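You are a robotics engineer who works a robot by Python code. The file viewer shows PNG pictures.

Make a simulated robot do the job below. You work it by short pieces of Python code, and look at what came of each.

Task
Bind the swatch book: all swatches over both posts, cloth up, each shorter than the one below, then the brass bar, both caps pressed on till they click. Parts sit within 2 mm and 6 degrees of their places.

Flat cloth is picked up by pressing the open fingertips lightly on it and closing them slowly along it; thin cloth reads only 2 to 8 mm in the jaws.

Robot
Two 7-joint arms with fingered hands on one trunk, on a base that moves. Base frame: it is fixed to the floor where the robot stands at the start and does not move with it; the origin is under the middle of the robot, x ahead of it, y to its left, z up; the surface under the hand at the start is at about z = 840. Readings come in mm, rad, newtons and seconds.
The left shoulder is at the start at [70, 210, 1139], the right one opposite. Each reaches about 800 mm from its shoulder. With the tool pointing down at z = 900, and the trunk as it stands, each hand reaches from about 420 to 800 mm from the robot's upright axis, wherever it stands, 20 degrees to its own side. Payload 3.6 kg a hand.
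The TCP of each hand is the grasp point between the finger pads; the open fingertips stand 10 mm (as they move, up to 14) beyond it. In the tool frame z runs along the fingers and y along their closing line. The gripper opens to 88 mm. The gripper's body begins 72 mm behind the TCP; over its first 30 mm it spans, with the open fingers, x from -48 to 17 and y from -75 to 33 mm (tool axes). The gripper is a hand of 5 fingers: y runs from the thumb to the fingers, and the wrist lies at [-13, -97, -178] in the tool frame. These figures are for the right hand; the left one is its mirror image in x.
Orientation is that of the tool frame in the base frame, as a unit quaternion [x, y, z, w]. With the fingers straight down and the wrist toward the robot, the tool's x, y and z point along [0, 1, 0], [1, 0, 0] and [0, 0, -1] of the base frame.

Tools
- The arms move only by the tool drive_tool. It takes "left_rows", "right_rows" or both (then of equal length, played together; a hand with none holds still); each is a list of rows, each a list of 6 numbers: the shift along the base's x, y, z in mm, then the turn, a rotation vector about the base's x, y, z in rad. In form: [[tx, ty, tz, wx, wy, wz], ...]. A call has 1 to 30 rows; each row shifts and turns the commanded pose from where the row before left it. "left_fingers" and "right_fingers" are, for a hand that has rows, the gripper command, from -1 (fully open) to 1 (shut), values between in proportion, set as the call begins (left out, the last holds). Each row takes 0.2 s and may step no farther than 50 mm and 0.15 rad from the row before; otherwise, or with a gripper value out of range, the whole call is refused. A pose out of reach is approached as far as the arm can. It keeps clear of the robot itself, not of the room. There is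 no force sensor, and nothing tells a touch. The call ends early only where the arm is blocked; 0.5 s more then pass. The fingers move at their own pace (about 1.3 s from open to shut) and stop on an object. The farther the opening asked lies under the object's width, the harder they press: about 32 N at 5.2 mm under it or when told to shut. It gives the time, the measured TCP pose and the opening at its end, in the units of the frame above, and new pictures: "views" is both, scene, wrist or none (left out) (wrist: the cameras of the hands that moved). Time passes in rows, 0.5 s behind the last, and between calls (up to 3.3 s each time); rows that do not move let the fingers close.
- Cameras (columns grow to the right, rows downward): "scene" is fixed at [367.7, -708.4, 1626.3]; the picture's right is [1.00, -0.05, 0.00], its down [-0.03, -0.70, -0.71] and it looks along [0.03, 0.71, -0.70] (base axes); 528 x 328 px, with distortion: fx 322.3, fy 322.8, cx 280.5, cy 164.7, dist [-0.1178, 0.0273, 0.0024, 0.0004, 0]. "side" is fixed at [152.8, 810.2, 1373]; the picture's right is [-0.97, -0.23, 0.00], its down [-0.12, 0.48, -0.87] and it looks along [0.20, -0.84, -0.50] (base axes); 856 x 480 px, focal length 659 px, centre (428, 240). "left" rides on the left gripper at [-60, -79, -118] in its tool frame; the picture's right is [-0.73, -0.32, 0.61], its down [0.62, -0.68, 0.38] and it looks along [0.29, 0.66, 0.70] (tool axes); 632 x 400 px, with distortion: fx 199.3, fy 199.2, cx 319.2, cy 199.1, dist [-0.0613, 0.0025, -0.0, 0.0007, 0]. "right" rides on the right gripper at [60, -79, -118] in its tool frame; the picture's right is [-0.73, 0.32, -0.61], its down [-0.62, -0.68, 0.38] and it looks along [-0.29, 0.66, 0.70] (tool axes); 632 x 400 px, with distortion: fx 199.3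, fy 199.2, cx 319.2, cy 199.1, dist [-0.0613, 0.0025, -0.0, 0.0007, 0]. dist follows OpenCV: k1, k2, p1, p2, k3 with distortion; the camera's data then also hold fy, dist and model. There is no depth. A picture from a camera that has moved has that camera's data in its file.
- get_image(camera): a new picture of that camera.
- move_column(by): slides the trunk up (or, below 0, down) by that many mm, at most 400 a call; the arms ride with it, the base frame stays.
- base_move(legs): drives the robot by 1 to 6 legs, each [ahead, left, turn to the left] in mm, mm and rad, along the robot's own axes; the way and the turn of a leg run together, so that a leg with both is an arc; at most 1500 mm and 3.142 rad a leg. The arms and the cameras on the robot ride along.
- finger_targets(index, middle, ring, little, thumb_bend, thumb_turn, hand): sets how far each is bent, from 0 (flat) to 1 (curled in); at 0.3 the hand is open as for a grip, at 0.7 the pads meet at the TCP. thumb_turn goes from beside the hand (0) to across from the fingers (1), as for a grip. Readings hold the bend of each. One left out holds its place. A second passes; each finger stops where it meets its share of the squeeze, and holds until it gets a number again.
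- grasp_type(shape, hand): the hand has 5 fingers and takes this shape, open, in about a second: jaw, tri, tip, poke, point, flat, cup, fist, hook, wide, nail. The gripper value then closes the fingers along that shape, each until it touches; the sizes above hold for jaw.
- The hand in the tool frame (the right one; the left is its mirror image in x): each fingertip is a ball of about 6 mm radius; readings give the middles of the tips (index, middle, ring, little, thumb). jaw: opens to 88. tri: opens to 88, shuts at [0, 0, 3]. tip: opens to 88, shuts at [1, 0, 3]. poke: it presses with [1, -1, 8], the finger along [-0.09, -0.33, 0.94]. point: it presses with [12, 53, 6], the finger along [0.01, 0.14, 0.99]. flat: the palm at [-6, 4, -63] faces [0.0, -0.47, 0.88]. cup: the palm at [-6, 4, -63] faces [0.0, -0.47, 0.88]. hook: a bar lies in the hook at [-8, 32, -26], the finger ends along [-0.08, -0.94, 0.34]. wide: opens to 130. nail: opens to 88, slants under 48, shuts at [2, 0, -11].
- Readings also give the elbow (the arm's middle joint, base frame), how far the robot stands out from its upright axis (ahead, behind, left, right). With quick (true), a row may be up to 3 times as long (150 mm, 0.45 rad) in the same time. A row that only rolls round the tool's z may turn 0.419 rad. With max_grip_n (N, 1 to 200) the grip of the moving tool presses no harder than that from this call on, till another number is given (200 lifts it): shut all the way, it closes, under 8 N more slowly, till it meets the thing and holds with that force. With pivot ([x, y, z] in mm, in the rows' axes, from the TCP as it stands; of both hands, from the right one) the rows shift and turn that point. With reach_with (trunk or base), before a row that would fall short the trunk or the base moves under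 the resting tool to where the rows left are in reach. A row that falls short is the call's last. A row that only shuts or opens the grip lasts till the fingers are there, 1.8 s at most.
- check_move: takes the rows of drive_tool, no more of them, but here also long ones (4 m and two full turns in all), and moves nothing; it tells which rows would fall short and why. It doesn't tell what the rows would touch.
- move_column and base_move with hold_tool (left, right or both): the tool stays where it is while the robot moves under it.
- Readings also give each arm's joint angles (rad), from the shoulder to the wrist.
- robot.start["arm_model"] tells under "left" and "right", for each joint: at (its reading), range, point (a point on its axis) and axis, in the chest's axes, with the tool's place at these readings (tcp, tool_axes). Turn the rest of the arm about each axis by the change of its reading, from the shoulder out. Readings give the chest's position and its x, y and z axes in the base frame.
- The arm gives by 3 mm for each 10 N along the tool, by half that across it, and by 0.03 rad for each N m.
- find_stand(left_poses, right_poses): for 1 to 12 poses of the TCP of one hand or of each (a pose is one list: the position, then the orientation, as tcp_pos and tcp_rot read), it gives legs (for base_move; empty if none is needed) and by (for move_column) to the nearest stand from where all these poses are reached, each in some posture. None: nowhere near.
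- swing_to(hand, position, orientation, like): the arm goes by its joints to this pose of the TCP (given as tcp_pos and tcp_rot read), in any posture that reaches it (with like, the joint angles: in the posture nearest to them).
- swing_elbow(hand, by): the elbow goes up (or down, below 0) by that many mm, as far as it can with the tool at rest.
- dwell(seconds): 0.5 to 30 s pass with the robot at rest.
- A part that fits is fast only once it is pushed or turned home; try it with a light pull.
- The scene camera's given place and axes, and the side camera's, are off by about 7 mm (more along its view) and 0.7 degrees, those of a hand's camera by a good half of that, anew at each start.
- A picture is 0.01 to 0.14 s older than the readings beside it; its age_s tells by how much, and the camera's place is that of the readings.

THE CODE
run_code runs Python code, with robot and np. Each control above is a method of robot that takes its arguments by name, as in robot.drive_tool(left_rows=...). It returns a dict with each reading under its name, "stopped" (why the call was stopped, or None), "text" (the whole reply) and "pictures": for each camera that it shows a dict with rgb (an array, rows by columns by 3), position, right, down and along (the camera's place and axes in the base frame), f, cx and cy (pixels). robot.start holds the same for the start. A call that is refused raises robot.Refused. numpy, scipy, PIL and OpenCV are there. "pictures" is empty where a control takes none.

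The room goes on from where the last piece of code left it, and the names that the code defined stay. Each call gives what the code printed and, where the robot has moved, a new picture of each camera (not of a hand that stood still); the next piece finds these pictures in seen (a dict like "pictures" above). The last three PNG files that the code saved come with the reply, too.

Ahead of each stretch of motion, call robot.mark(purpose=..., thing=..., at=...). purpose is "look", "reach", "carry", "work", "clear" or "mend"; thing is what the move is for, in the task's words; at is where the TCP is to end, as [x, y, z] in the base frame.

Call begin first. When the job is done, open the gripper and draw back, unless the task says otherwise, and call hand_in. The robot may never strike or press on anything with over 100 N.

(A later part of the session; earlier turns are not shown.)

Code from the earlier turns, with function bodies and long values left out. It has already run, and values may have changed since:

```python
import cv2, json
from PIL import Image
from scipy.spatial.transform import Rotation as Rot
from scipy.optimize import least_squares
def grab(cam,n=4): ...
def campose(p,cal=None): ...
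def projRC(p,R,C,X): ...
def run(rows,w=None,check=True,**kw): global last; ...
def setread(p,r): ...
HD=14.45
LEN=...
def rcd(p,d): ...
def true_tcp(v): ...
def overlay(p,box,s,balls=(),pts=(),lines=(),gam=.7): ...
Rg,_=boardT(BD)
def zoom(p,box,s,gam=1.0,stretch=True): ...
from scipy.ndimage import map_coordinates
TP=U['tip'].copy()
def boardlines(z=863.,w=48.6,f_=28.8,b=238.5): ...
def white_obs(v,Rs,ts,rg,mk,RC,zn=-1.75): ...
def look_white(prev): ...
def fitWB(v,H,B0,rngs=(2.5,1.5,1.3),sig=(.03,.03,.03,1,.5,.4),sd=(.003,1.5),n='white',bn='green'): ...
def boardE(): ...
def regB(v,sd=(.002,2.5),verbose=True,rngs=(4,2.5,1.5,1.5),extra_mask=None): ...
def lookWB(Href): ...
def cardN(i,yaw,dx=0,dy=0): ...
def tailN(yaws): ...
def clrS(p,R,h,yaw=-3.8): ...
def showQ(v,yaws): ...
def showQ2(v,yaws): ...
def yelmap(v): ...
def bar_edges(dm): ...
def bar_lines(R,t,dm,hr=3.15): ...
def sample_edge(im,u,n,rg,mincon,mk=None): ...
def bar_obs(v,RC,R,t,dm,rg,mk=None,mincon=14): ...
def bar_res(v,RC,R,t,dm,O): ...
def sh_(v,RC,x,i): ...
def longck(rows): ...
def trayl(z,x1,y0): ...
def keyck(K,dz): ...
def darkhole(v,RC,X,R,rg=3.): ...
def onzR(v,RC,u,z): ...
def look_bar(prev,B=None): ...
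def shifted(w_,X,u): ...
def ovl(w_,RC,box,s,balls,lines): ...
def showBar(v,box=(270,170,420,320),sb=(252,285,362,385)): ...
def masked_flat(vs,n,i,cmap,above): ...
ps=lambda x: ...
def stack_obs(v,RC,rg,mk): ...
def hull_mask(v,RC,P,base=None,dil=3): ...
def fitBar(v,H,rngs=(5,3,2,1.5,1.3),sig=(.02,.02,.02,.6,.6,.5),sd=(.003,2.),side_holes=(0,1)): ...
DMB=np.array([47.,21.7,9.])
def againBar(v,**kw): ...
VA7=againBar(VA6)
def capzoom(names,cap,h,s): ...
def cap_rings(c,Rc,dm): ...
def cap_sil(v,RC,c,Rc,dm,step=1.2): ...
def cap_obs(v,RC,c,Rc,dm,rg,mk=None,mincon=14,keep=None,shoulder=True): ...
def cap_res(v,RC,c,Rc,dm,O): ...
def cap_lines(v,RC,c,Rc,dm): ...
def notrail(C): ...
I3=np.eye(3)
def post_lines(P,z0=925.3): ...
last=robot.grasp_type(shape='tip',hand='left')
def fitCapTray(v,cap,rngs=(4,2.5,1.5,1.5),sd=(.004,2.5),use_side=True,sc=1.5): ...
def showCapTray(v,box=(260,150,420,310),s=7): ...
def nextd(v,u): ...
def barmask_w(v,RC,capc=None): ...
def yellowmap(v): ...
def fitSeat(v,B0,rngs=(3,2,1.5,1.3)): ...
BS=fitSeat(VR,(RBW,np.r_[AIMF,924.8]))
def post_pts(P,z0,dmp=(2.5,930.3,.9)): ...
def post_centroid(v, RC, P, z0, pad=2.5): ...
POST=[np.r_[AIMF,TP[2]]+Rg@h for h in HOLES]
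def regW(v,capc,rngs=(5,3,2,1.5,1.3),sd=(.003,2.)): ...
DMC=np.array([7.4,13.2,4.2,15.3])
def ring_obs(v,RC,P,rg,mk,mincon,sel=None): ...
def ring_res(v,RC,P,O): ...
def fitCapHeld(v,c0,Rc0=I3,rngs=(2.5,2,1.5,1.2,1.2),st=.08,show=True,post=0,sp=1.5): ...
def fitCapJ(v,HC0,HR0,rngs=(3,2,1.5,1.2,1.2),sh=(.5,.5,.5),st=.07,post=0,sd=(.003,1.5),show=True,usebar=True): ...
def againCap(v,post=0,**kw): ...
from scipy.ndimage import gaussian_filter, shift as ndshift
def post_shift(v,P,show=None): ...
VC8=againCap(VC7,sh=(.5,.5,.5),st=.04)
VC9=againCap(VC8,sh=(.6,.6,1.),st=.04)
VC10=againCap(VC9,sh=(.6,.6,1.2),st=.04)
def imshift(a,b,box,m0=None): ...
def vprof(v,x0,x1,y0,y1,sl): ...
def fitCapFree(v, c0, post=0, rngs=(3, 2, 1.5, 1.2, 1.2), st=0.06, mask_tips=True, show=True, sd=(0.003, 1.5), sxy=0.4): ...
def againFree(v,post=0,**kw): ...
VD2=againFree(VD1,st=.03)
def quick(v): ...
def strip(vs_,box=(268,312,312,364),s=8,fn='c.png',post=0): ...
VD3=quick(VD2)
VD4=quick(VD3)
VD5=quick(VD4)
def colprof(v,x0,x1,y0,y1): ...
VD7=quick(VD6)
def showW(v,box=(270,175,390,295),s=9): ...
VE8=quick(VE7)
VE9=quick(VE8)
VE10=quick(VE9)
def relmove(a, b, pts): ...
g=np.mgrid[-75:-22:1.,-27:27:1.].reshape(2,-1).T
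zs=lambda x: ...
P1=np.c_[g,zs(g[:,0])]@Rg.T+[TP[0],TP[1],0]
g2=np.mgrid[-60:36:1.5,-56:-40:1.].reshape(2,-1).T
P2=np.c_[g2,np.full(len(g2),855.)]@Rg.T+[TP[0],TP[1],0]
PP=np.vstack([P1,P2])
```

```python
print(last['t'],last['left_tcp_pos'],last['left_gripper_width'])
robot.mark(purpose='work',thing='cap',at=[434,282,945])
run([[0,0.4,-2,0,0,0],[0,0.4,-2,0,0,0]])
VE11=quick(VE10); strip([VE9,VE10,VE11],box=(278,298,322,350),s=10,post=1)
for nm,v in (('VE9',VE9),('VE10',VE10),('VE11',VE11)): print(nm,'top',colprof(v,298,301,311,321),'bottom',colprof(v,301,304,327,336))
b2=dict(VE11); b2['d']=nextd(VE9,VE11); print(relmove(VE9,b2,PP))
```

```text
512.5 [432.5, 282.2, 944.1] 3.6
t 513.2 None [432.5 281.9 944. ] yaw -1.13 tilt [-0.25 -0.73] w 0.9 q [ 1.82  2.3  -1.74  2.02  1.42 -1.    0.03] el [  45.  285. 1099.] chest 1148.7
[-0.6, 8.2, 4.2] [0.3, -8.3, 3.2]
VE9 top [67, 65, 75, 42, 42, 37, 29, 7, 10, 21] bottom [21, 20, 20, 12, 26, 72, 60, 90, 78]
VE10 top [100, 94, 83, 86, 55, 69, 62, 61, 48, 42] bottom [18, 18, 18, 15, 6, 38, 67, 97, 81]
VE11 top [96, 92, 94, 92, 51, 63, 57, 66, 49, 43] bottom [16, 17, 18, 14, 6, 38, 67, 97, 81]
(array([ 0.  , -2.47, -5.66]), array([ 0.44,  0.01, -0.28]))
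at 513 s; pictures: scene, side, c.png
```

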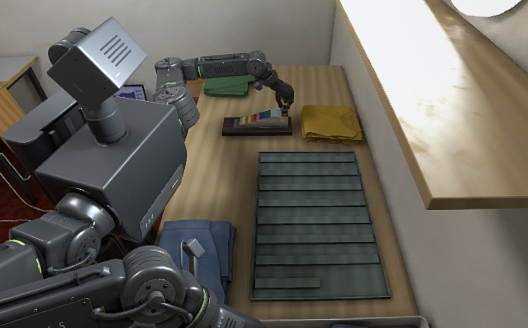

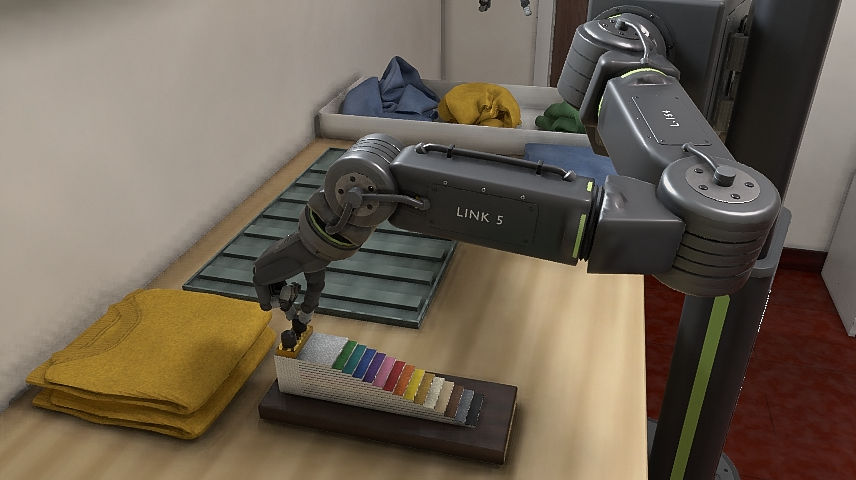

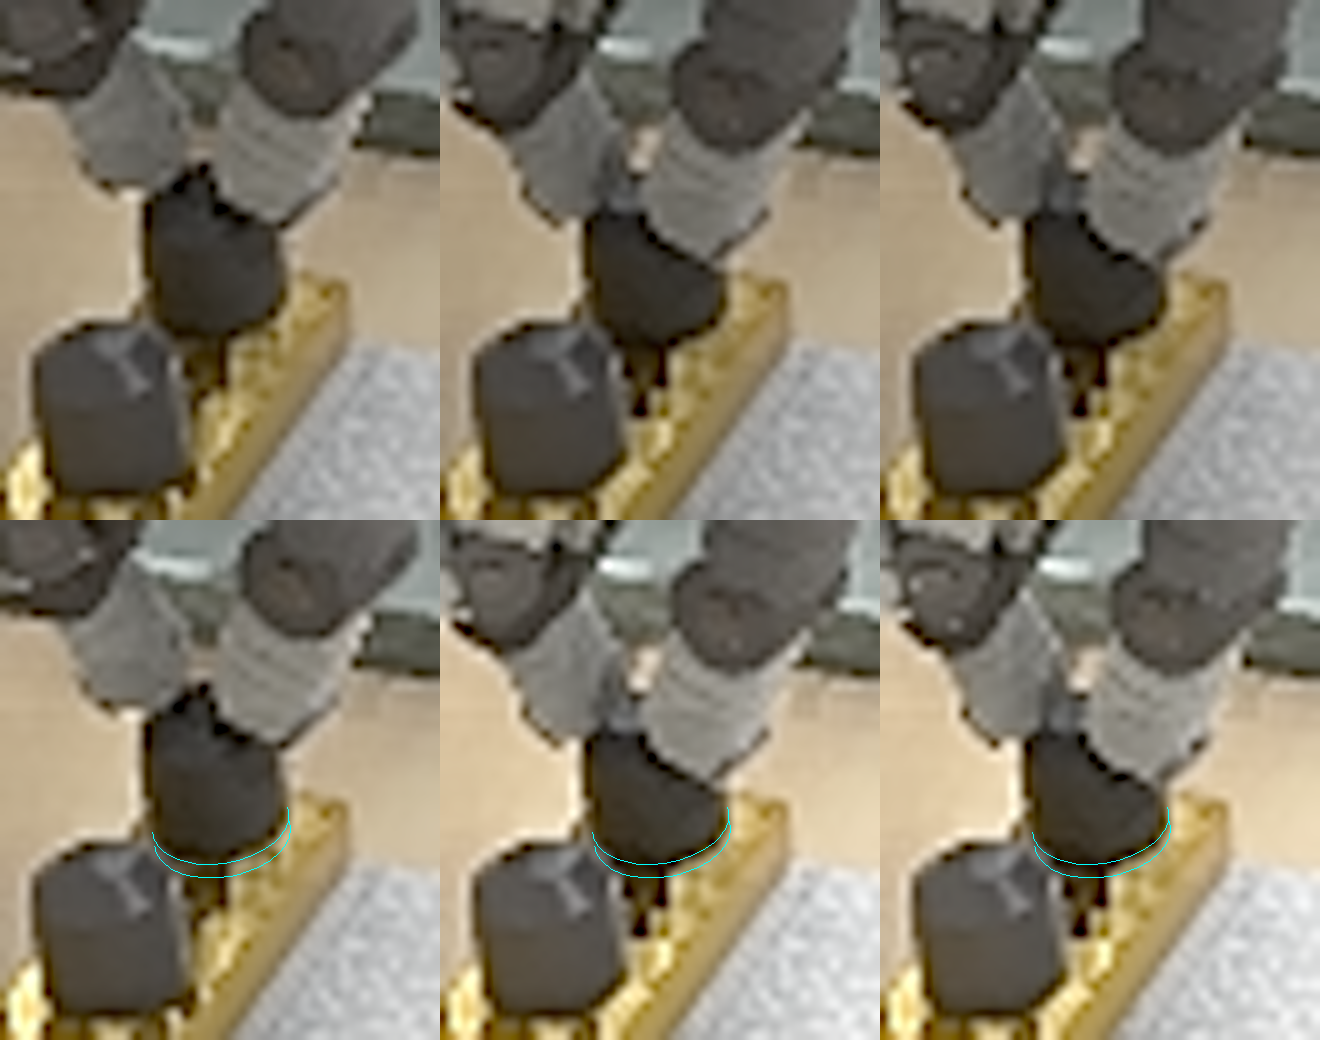

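```python
run([[0,-0.2,4,0,0,0],[0,0,5,0,0,0],[0,0,4.5,0,0,0],[0,0,2.5,0,0,0]])
VE12=quick(VE11)
robot.mark(purpose='work',thing='cap',at=[433,283,938])
run([[0,0,0.3,0,0,0],[-0.4,0,-2,0,0,0],[-0.2,0,-4.5,0,0,0],[0,0,-4.5,0,0,0],[0,0,-2,0,0,0]],w=23)
VE13=quick(VE12); VE13['d']=nextd(VE9,VE13); fitCapFree(VE13,np.r_[POST[1][:2],926.],post=1,st=.04,rngs=(2.5,1.5,1.2,1.2))
strip([VE8,VE12,VE13],box=(278,298,322,350),s=10,post=1)
for nm,v in (('VE8',VE8),('VE11',VE11),('VE12',VE12),('VE13',VE13)): print(nm,'top',colprof(v,298,301,311,321),'bottom',colprof(v,301,304,327,336))
```

```text
t 514.5 None [433.6 283.4 949.6] yaw -1.13 tilt [-0.57 -0.08] w 3.9 q [ 1.81  2.3  -1.71  2.03  1.43 -1.02  0.04] el [  45.  284. 1102.] chest 1148.5
[-1.7, 5.8, 3.6] [-2.1, -7.0, 2.2]
t 516.4 None [432.1 283.2 936.8] yaw -1.13 tilt [-0.49 -0.16] w 23.4 q [ 1.83  2.31 -1.76  2.03  1.41 -1.    0.03] el [  44.  282. 1094.] chest 1148.8
[-0.2, 17.4, 3.0] [-0.1, -18.3, 1.5]
base off post [-0.12  0.19 -8.38] base z 925.48 axis [1.1 0.7] tcp [433.4 282.4 939.3] tilt [-0.3 -0.2] n 28 26 res [0.27, 0.17] bias [-0.25  0.21]
tips-post [[18.0, -0.8, 936.3], [-17.7, 0.3, 937.7]]
VE8 top [82, 76, 94, 21, 20, 25, 27, 22, 23, 24] bottom [19, 17, 16, 11, 16, 74, 60, 91, 78]
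VE11 top [96, 92, 94, 92, 51, 63, 57, 66, 49, 43] bottom [16, 17, 18, 14, 6, 38, 67, 97, 81]
VE12 top [56, 64, 64, 60, 48, 37, 3, 10, 24, 17] bottom [24, 22, 21, 17, 8, 38, 67, 97, 81]
VE13 top [89, 81, 90, 103, 35, 44, 45, 43, 20, 17] bottom [12, 15, 15, 13, 8, 8, 13, 13, 17]
at 516 s; pictures: scene, left, side, a.png, b.png, c.png
```

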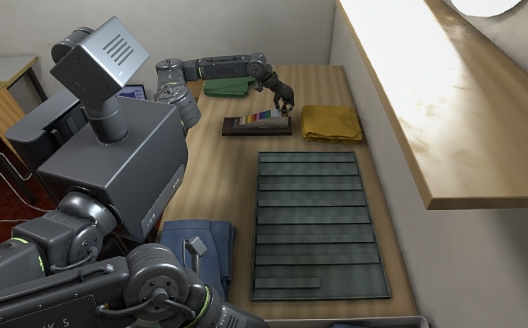

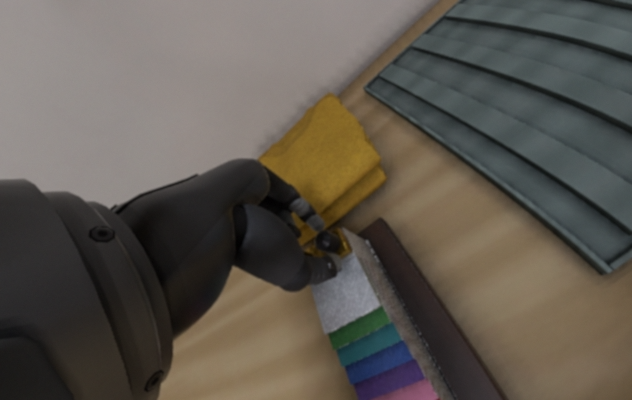

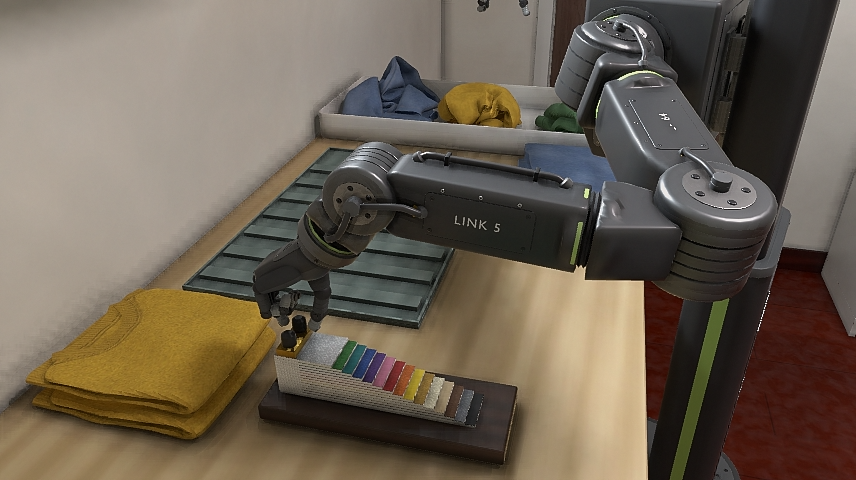

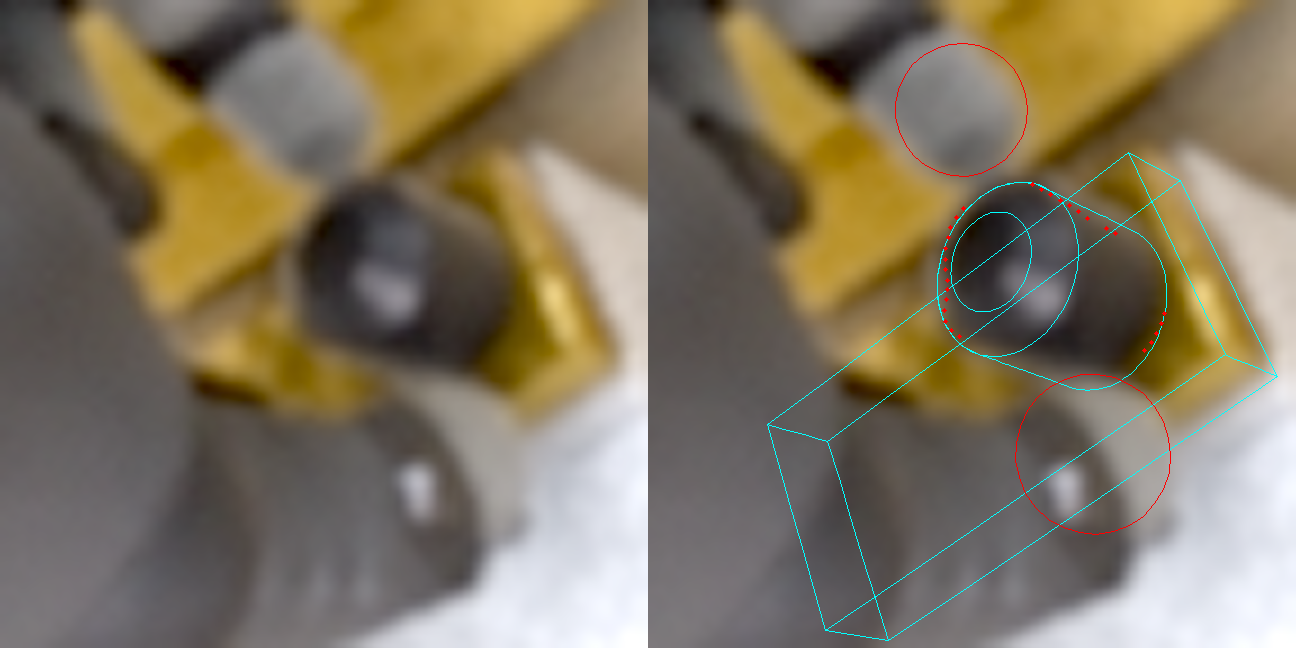

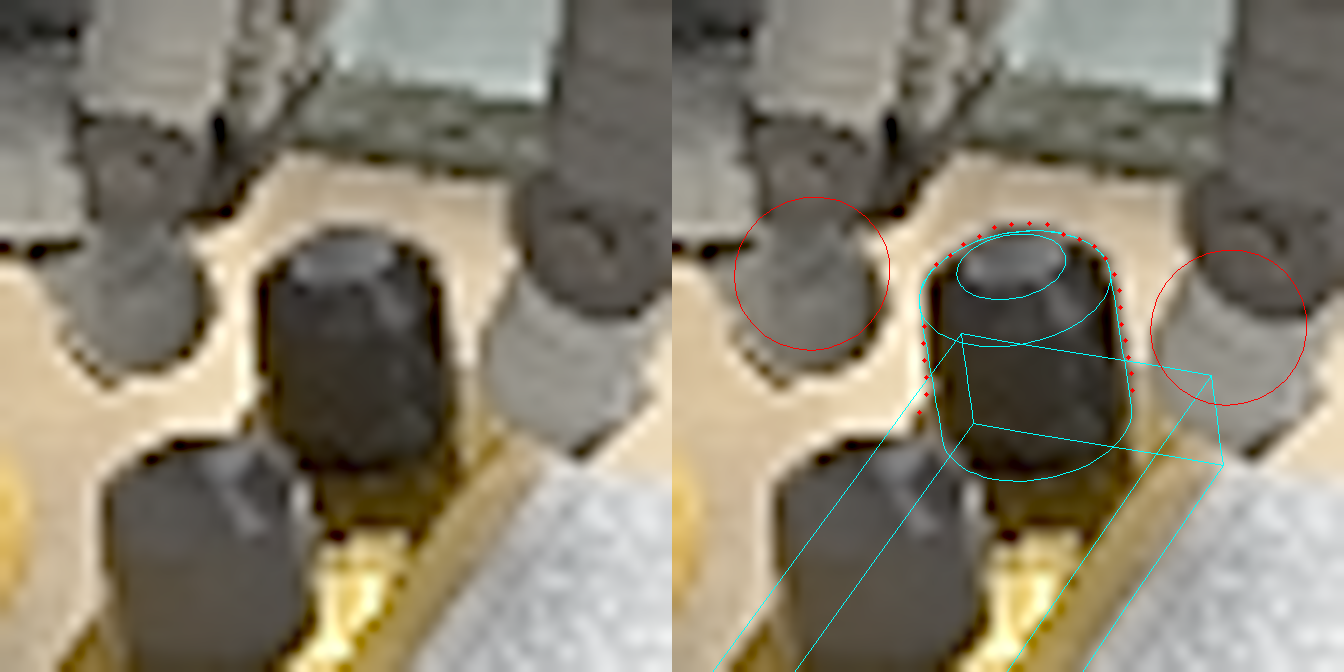

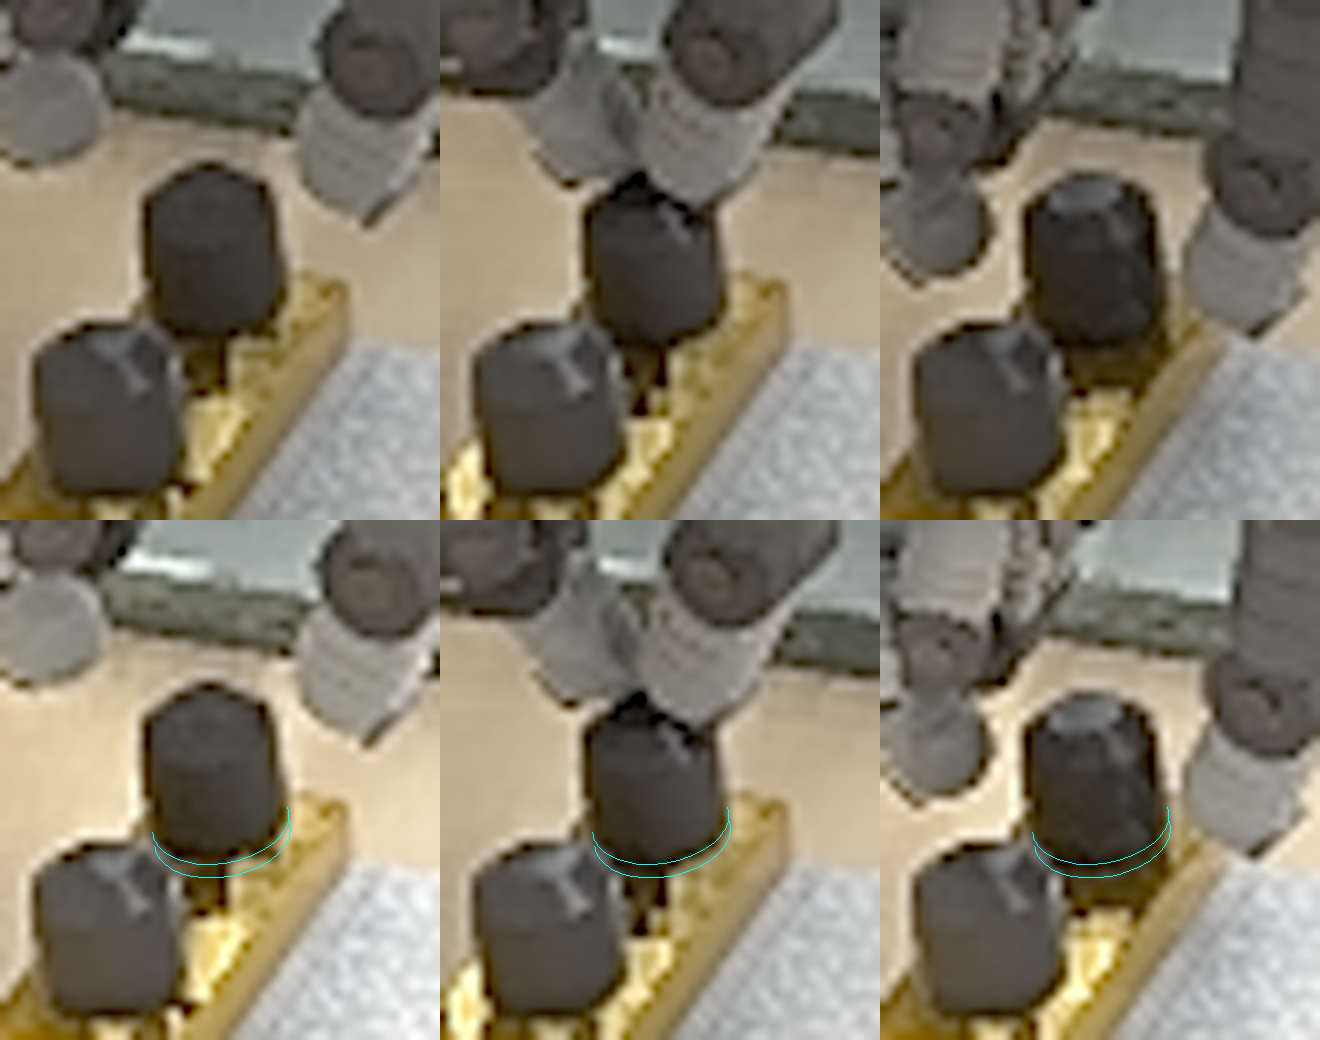

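```python
run([[0,0,0,0,0,0]],w=7,max_grip_n=10)
VE14=quick(VE13)
run([[0,0,1.5,0,0,0],[0,0,1.5,0,0,0]])
VE15=quick(VE14); strip([VE13,VE14,VE15],box=(278,298,322,350),s=10,post=1)
for nm,v in (('VE13',VE13),('VE14',VE14),('VE15',VE15)): print(nm,'top',colprof(v,298,301,311,321),'cap1 top',colprof(v,287,290,326,334),'board',colprof(v,262,266,415,426))
VE14['d']=nextd(VE13,VE14); b2=dict(VE15); b2['d']=nextd(VE14,VE15); print(relmove(VE14,b2,PP))
```

```text
t 518.7 None [432.8 284.7 935.3] yaw -1.13 tilt [-0.65  0.01] w 9.9 q [ 1.83  2.31 -1.76  2.03  1.41 -1.    0.03] el [  40.  283. 1096.] chest 1147.8
[-1.2, 9.5, 3.8] [-0.5, -11.2, 1.9]
t 519.4 None [432.6 284.4 936.7] yaw -1.30 tilt [-0.65  0.01] w 9.8 q [ 1.83  2.31 -1.75  2.03  1.41 -1.    0.03] el [  44.  282. 1094.] chest 1147.8
[-1.2, 9.5, 3.8] [-0.5, -11.2, 1.9]
VE13 top [89, 81, 90, 103, 35, 44, 45, 43, 20, 17] cap1 top [129, 130, 136, 143, 14, 30, 32, 25] board [19, 18, 16, 12, 36, 31, 38, 40, 45, 52, 51]
VE14 top [90, 81, 91, 104, 36, 39, 41, 44, 14, 13] cap1 top [57, 70, 132, 125, 17, 30, 32, 34] board [19, 18, 16, 13, 36, 31, 38, 40, 45, 52, 50]
VE15 top [89, 81, 91, 105, 38, 40, 42, 45, 15, 14] cap1 top [57, 124, 120, 120, 26, 38, 47, 52] board [19, 18, 16, 12, 37, 31, 38, 40, 45, 52, 51]
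(array([-0.18, -0.28,  1.44]), array([ 0.37,  0.01, -0.11]))
at 519 s; pictures: scene, left, side, c.png
```

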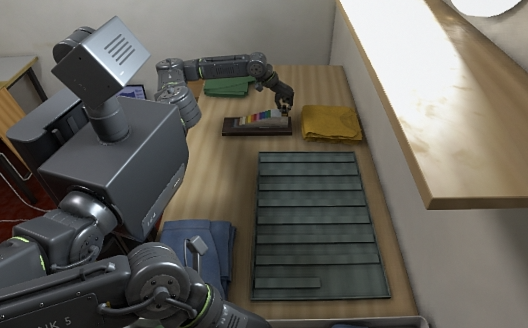

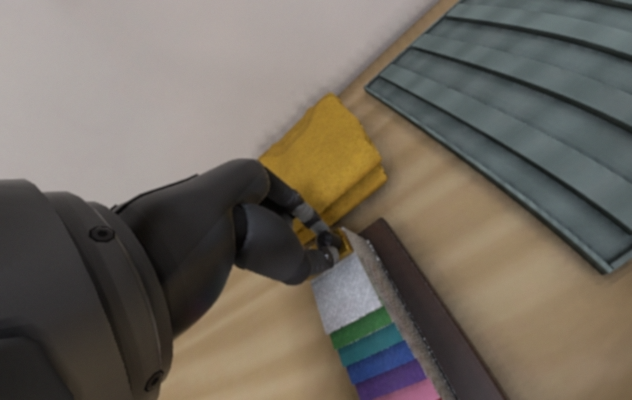

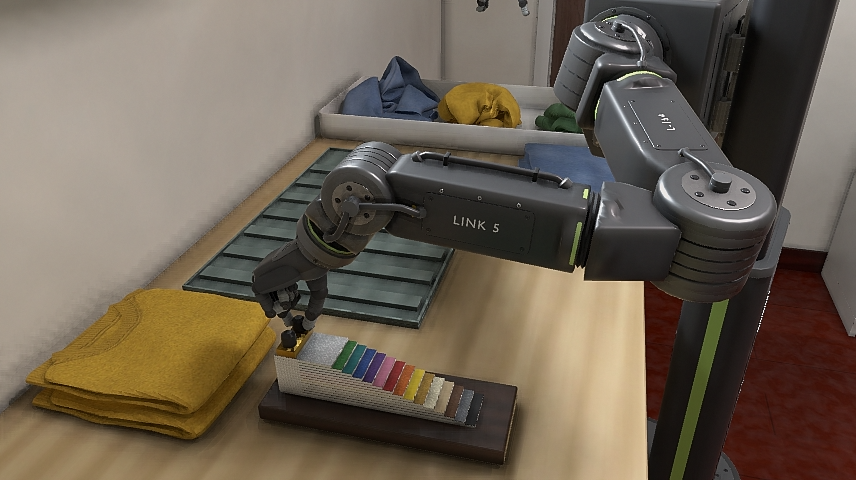

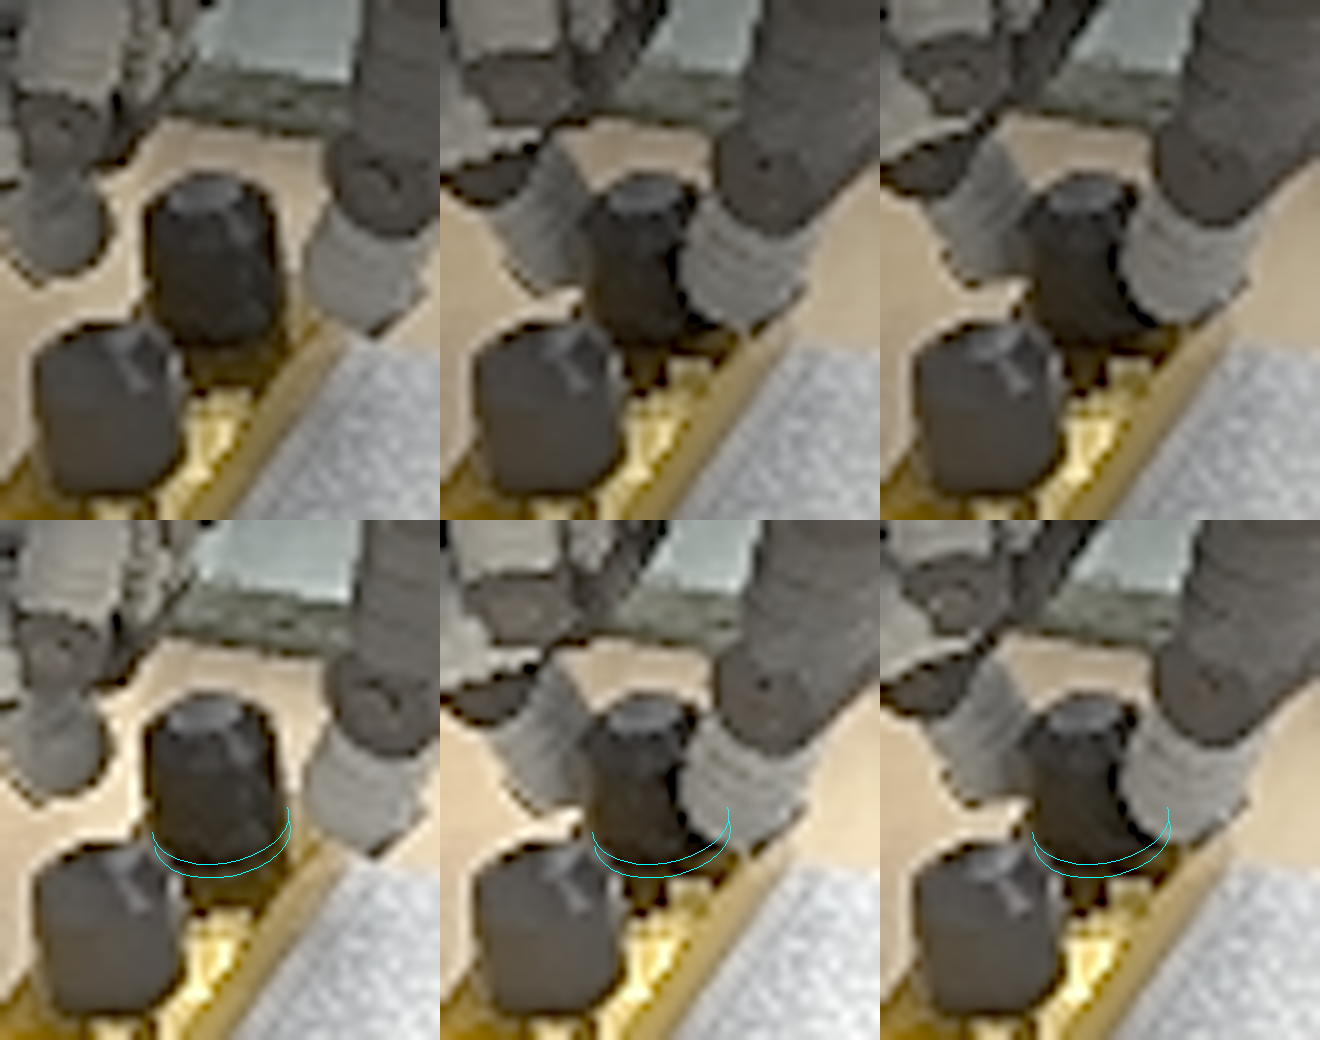

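```python
robot.mark(purpose='clear',thing='cap',at=[433,283,975])
run([[0,0,-0.5,0,0,0],[0,0,5,0,0,0],[0,0,11,0,0,0],[0,0,12,0,0,0],[0,0,7,0,0,0]],w=60,max_grip_n=200)
VZ=setread(grab('left',8),last); VZ['vs']=grab('side',10); VZ['vc']=grab('scene',6); VZ['d']=nextd(VE13,VZ)
Image.fromarray(zoom(VZ['vs'],(265,305,325,368),18,.6,False)).save('a.png'); Image.fromarray(zoom(VZ,(305,205,395,295),12,.6)).save('b.png')
Image.fromarray(zoom(VZ['vs'],(245,300,530,475),5,.7,False)).save('c.png')
```

```text
t 522.6 None [432.5 282.1 971.7] yaw -1.30 tilt [-0.57 -0.07] w 59.0 q [ 1.8   2.29 -1.63  2.04  1.47 -1.09  0.04] el [  45.  283. 1106.] chest 1148.6
at 523 s; pictures: scene, left, side, a.png, b.png, c.png
```

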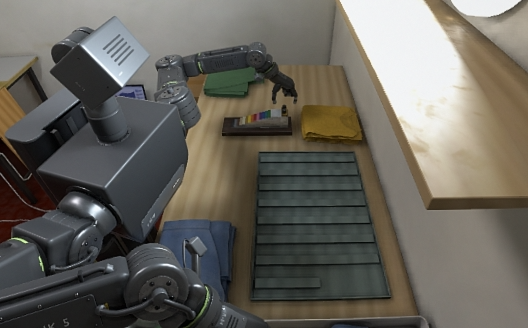

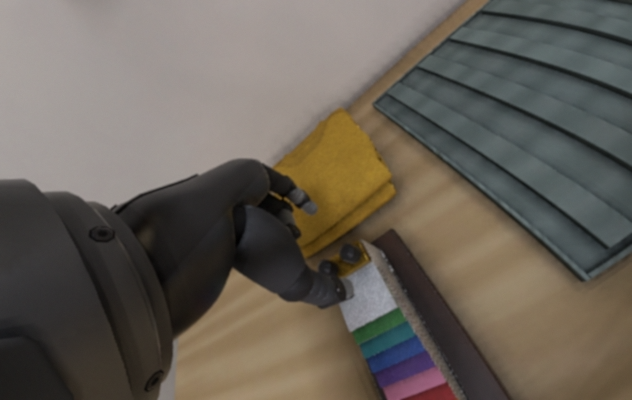

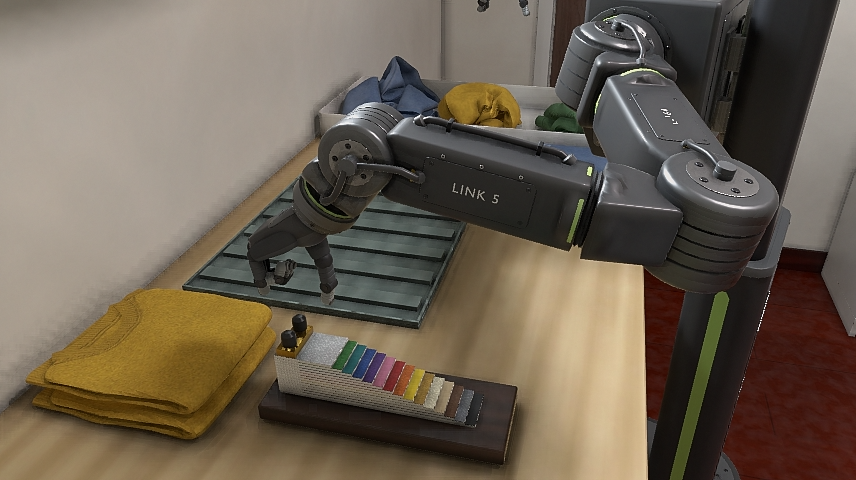

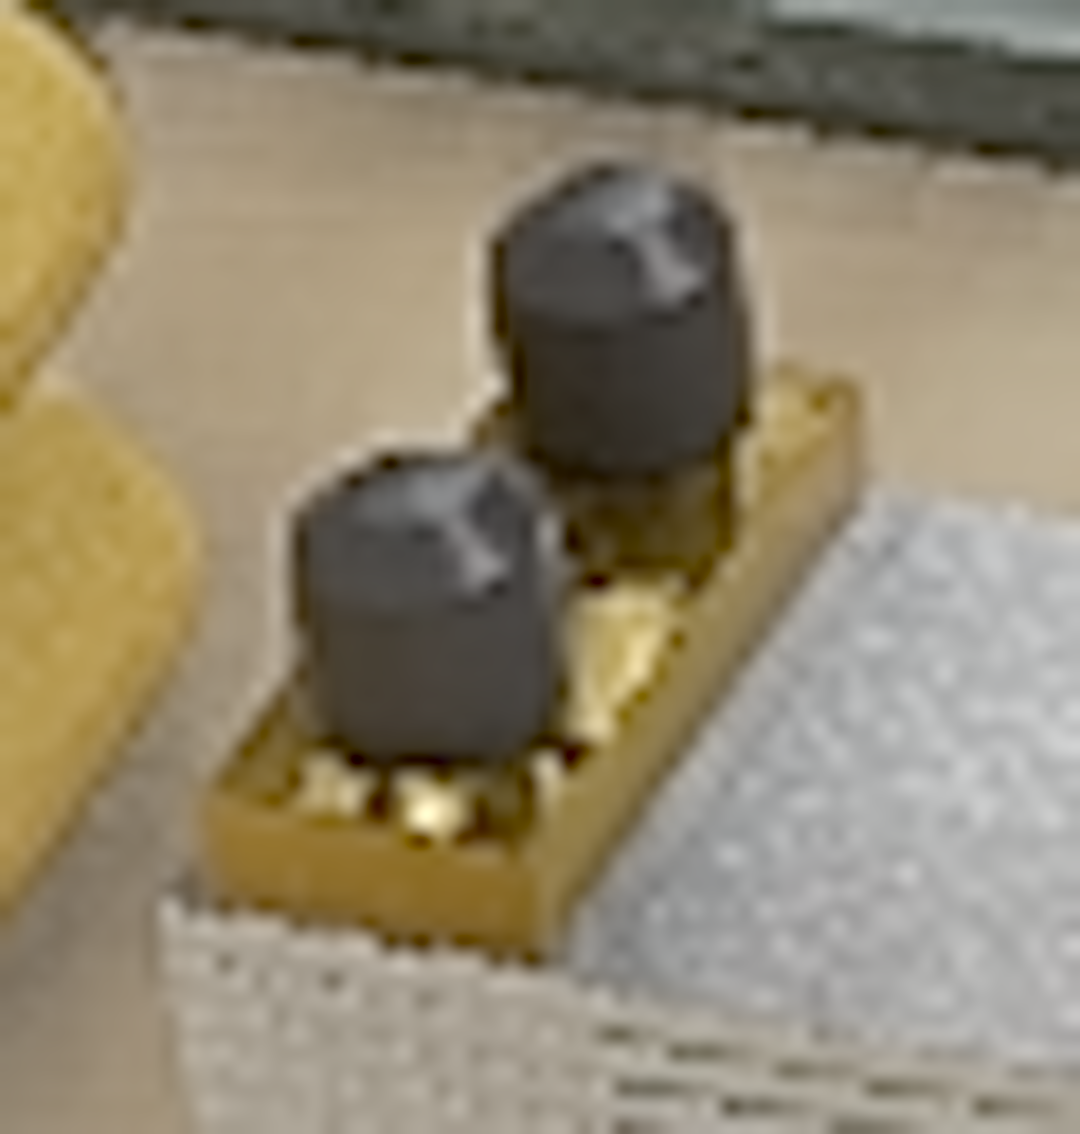

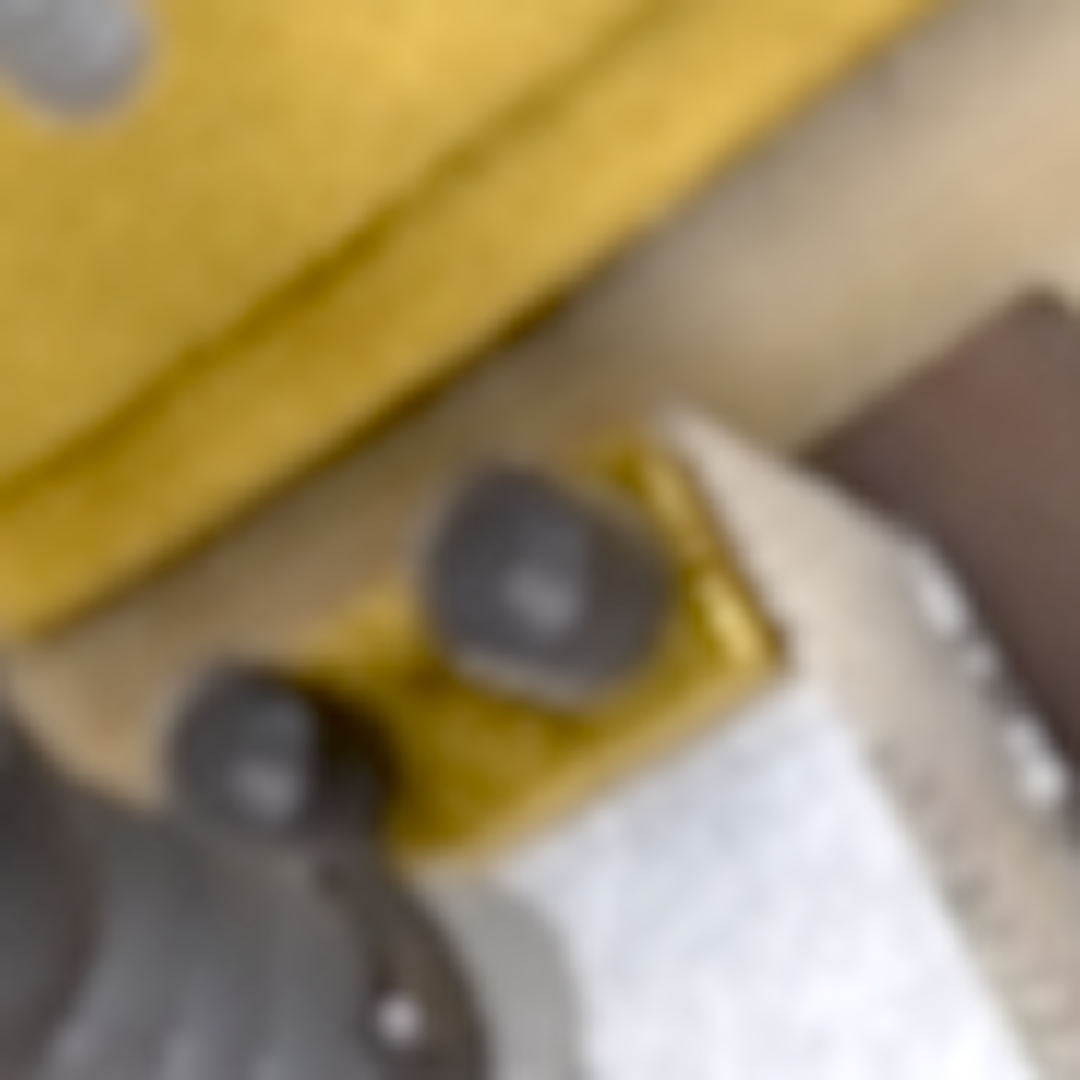

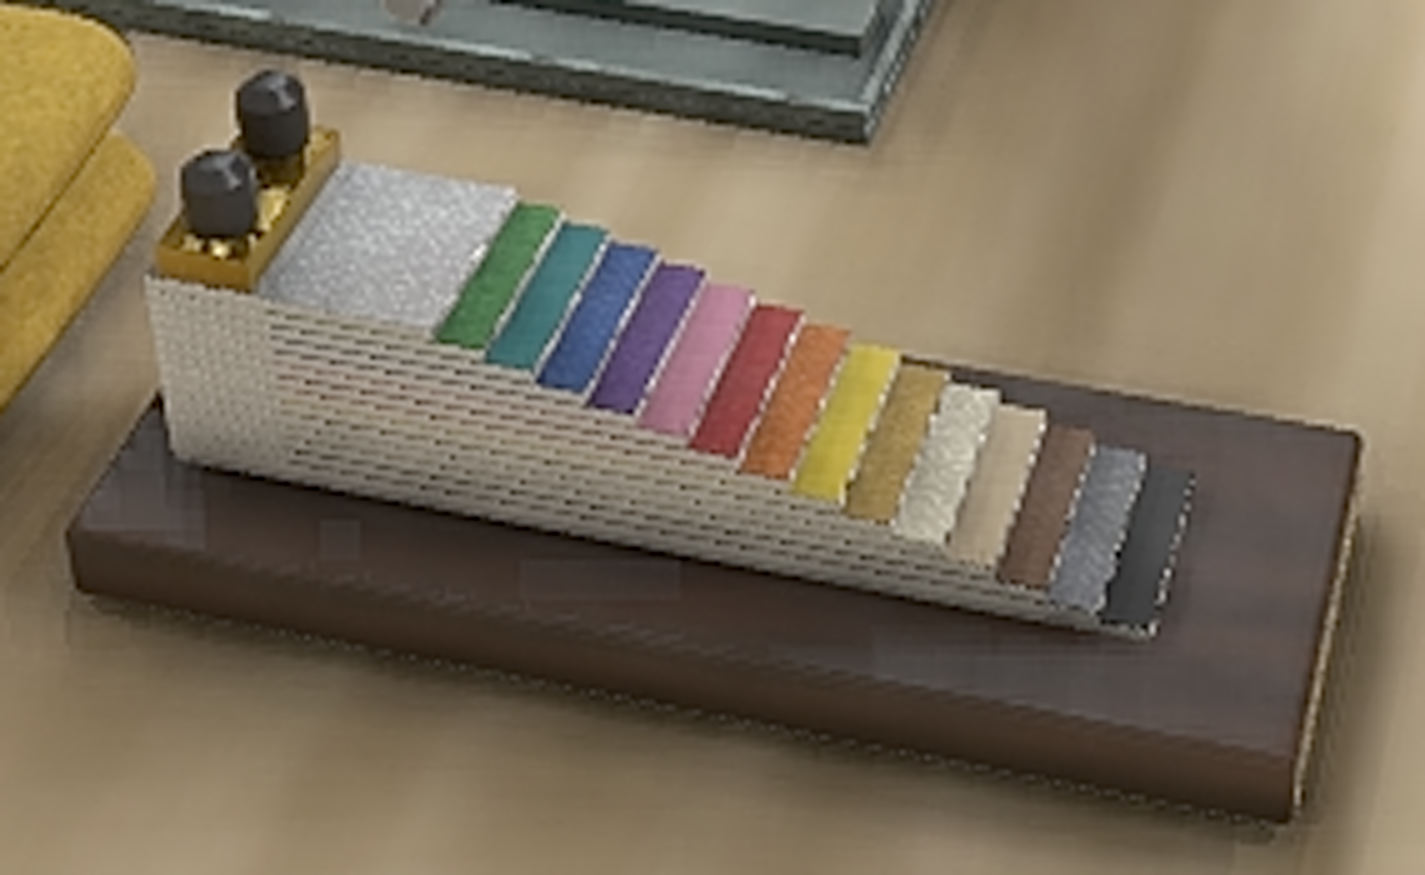

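```python
vs=VZ['vs']; RS=campose(vs); CP=[]
for i in (0,1):
    x=np.zeros(3)
    cp=lambda x:(np.r_[POST[i][:2]+[-.2,.1],926+x[0]],Rot.from_rotvec(x[1]*np.array([.49,-.87,0])).as_matrix(),DMC)
    ms=hull_mask(vs,RS,np.vstack(cap_rings(np.r_[POST[1-i][:2],926],I3,DMC)),None,3)
    for rg in (2,1.5,1.2):
        O=cap_obs(vs,RS,*cp(x),rg,ms,25,shoulder=False); x=least_squares(lambda x:np.r_[(cap_res(vs,RS,*cp(x),O)-x[2])/.3,x/[2,.1,.3]],x,loss='soft_l1').x
    print('cap',i,'base z %.2f'%cp(x)[0][2],'lean %.1f'%np.degrees(x[1]),'bias %.2f'%x[2],len(O)); CP.append(cp(x))
ln=tailN([-1.23]*15)+boardlines()
Image.fromarray(overlay(vs,(325,328,500,435),8,lines=ln)).save('a.png')
Image.fromarray(ovl(vs,RS,(265,305,325,368),16,[],sum([cap_lines(vs,RS,*c) for c in CP],[])+bar_lines(*BS,DMB)[:12])).save('b.png')
m=np.abs(vs['avg']-VA7['vs']['avg']*vs['avg'][380:430,330:480].mean()/VA7['vs']['avg'][380:430,330:480].mean()).mean(2)
Image.fromarray(cv2.resize(np.clip(m[320:470,250:530]*4,0,255).astype(np.uint8),None,fx=4,fy=4)).save('c.png')
```

```text
cap 0 base z 925.54 lean -1.1 bias 0.21 41
cap 1 base z 926.71 lean 0.5 bias 0.11 39
at 523 s; pictures: a.png, b.png, c.png
```

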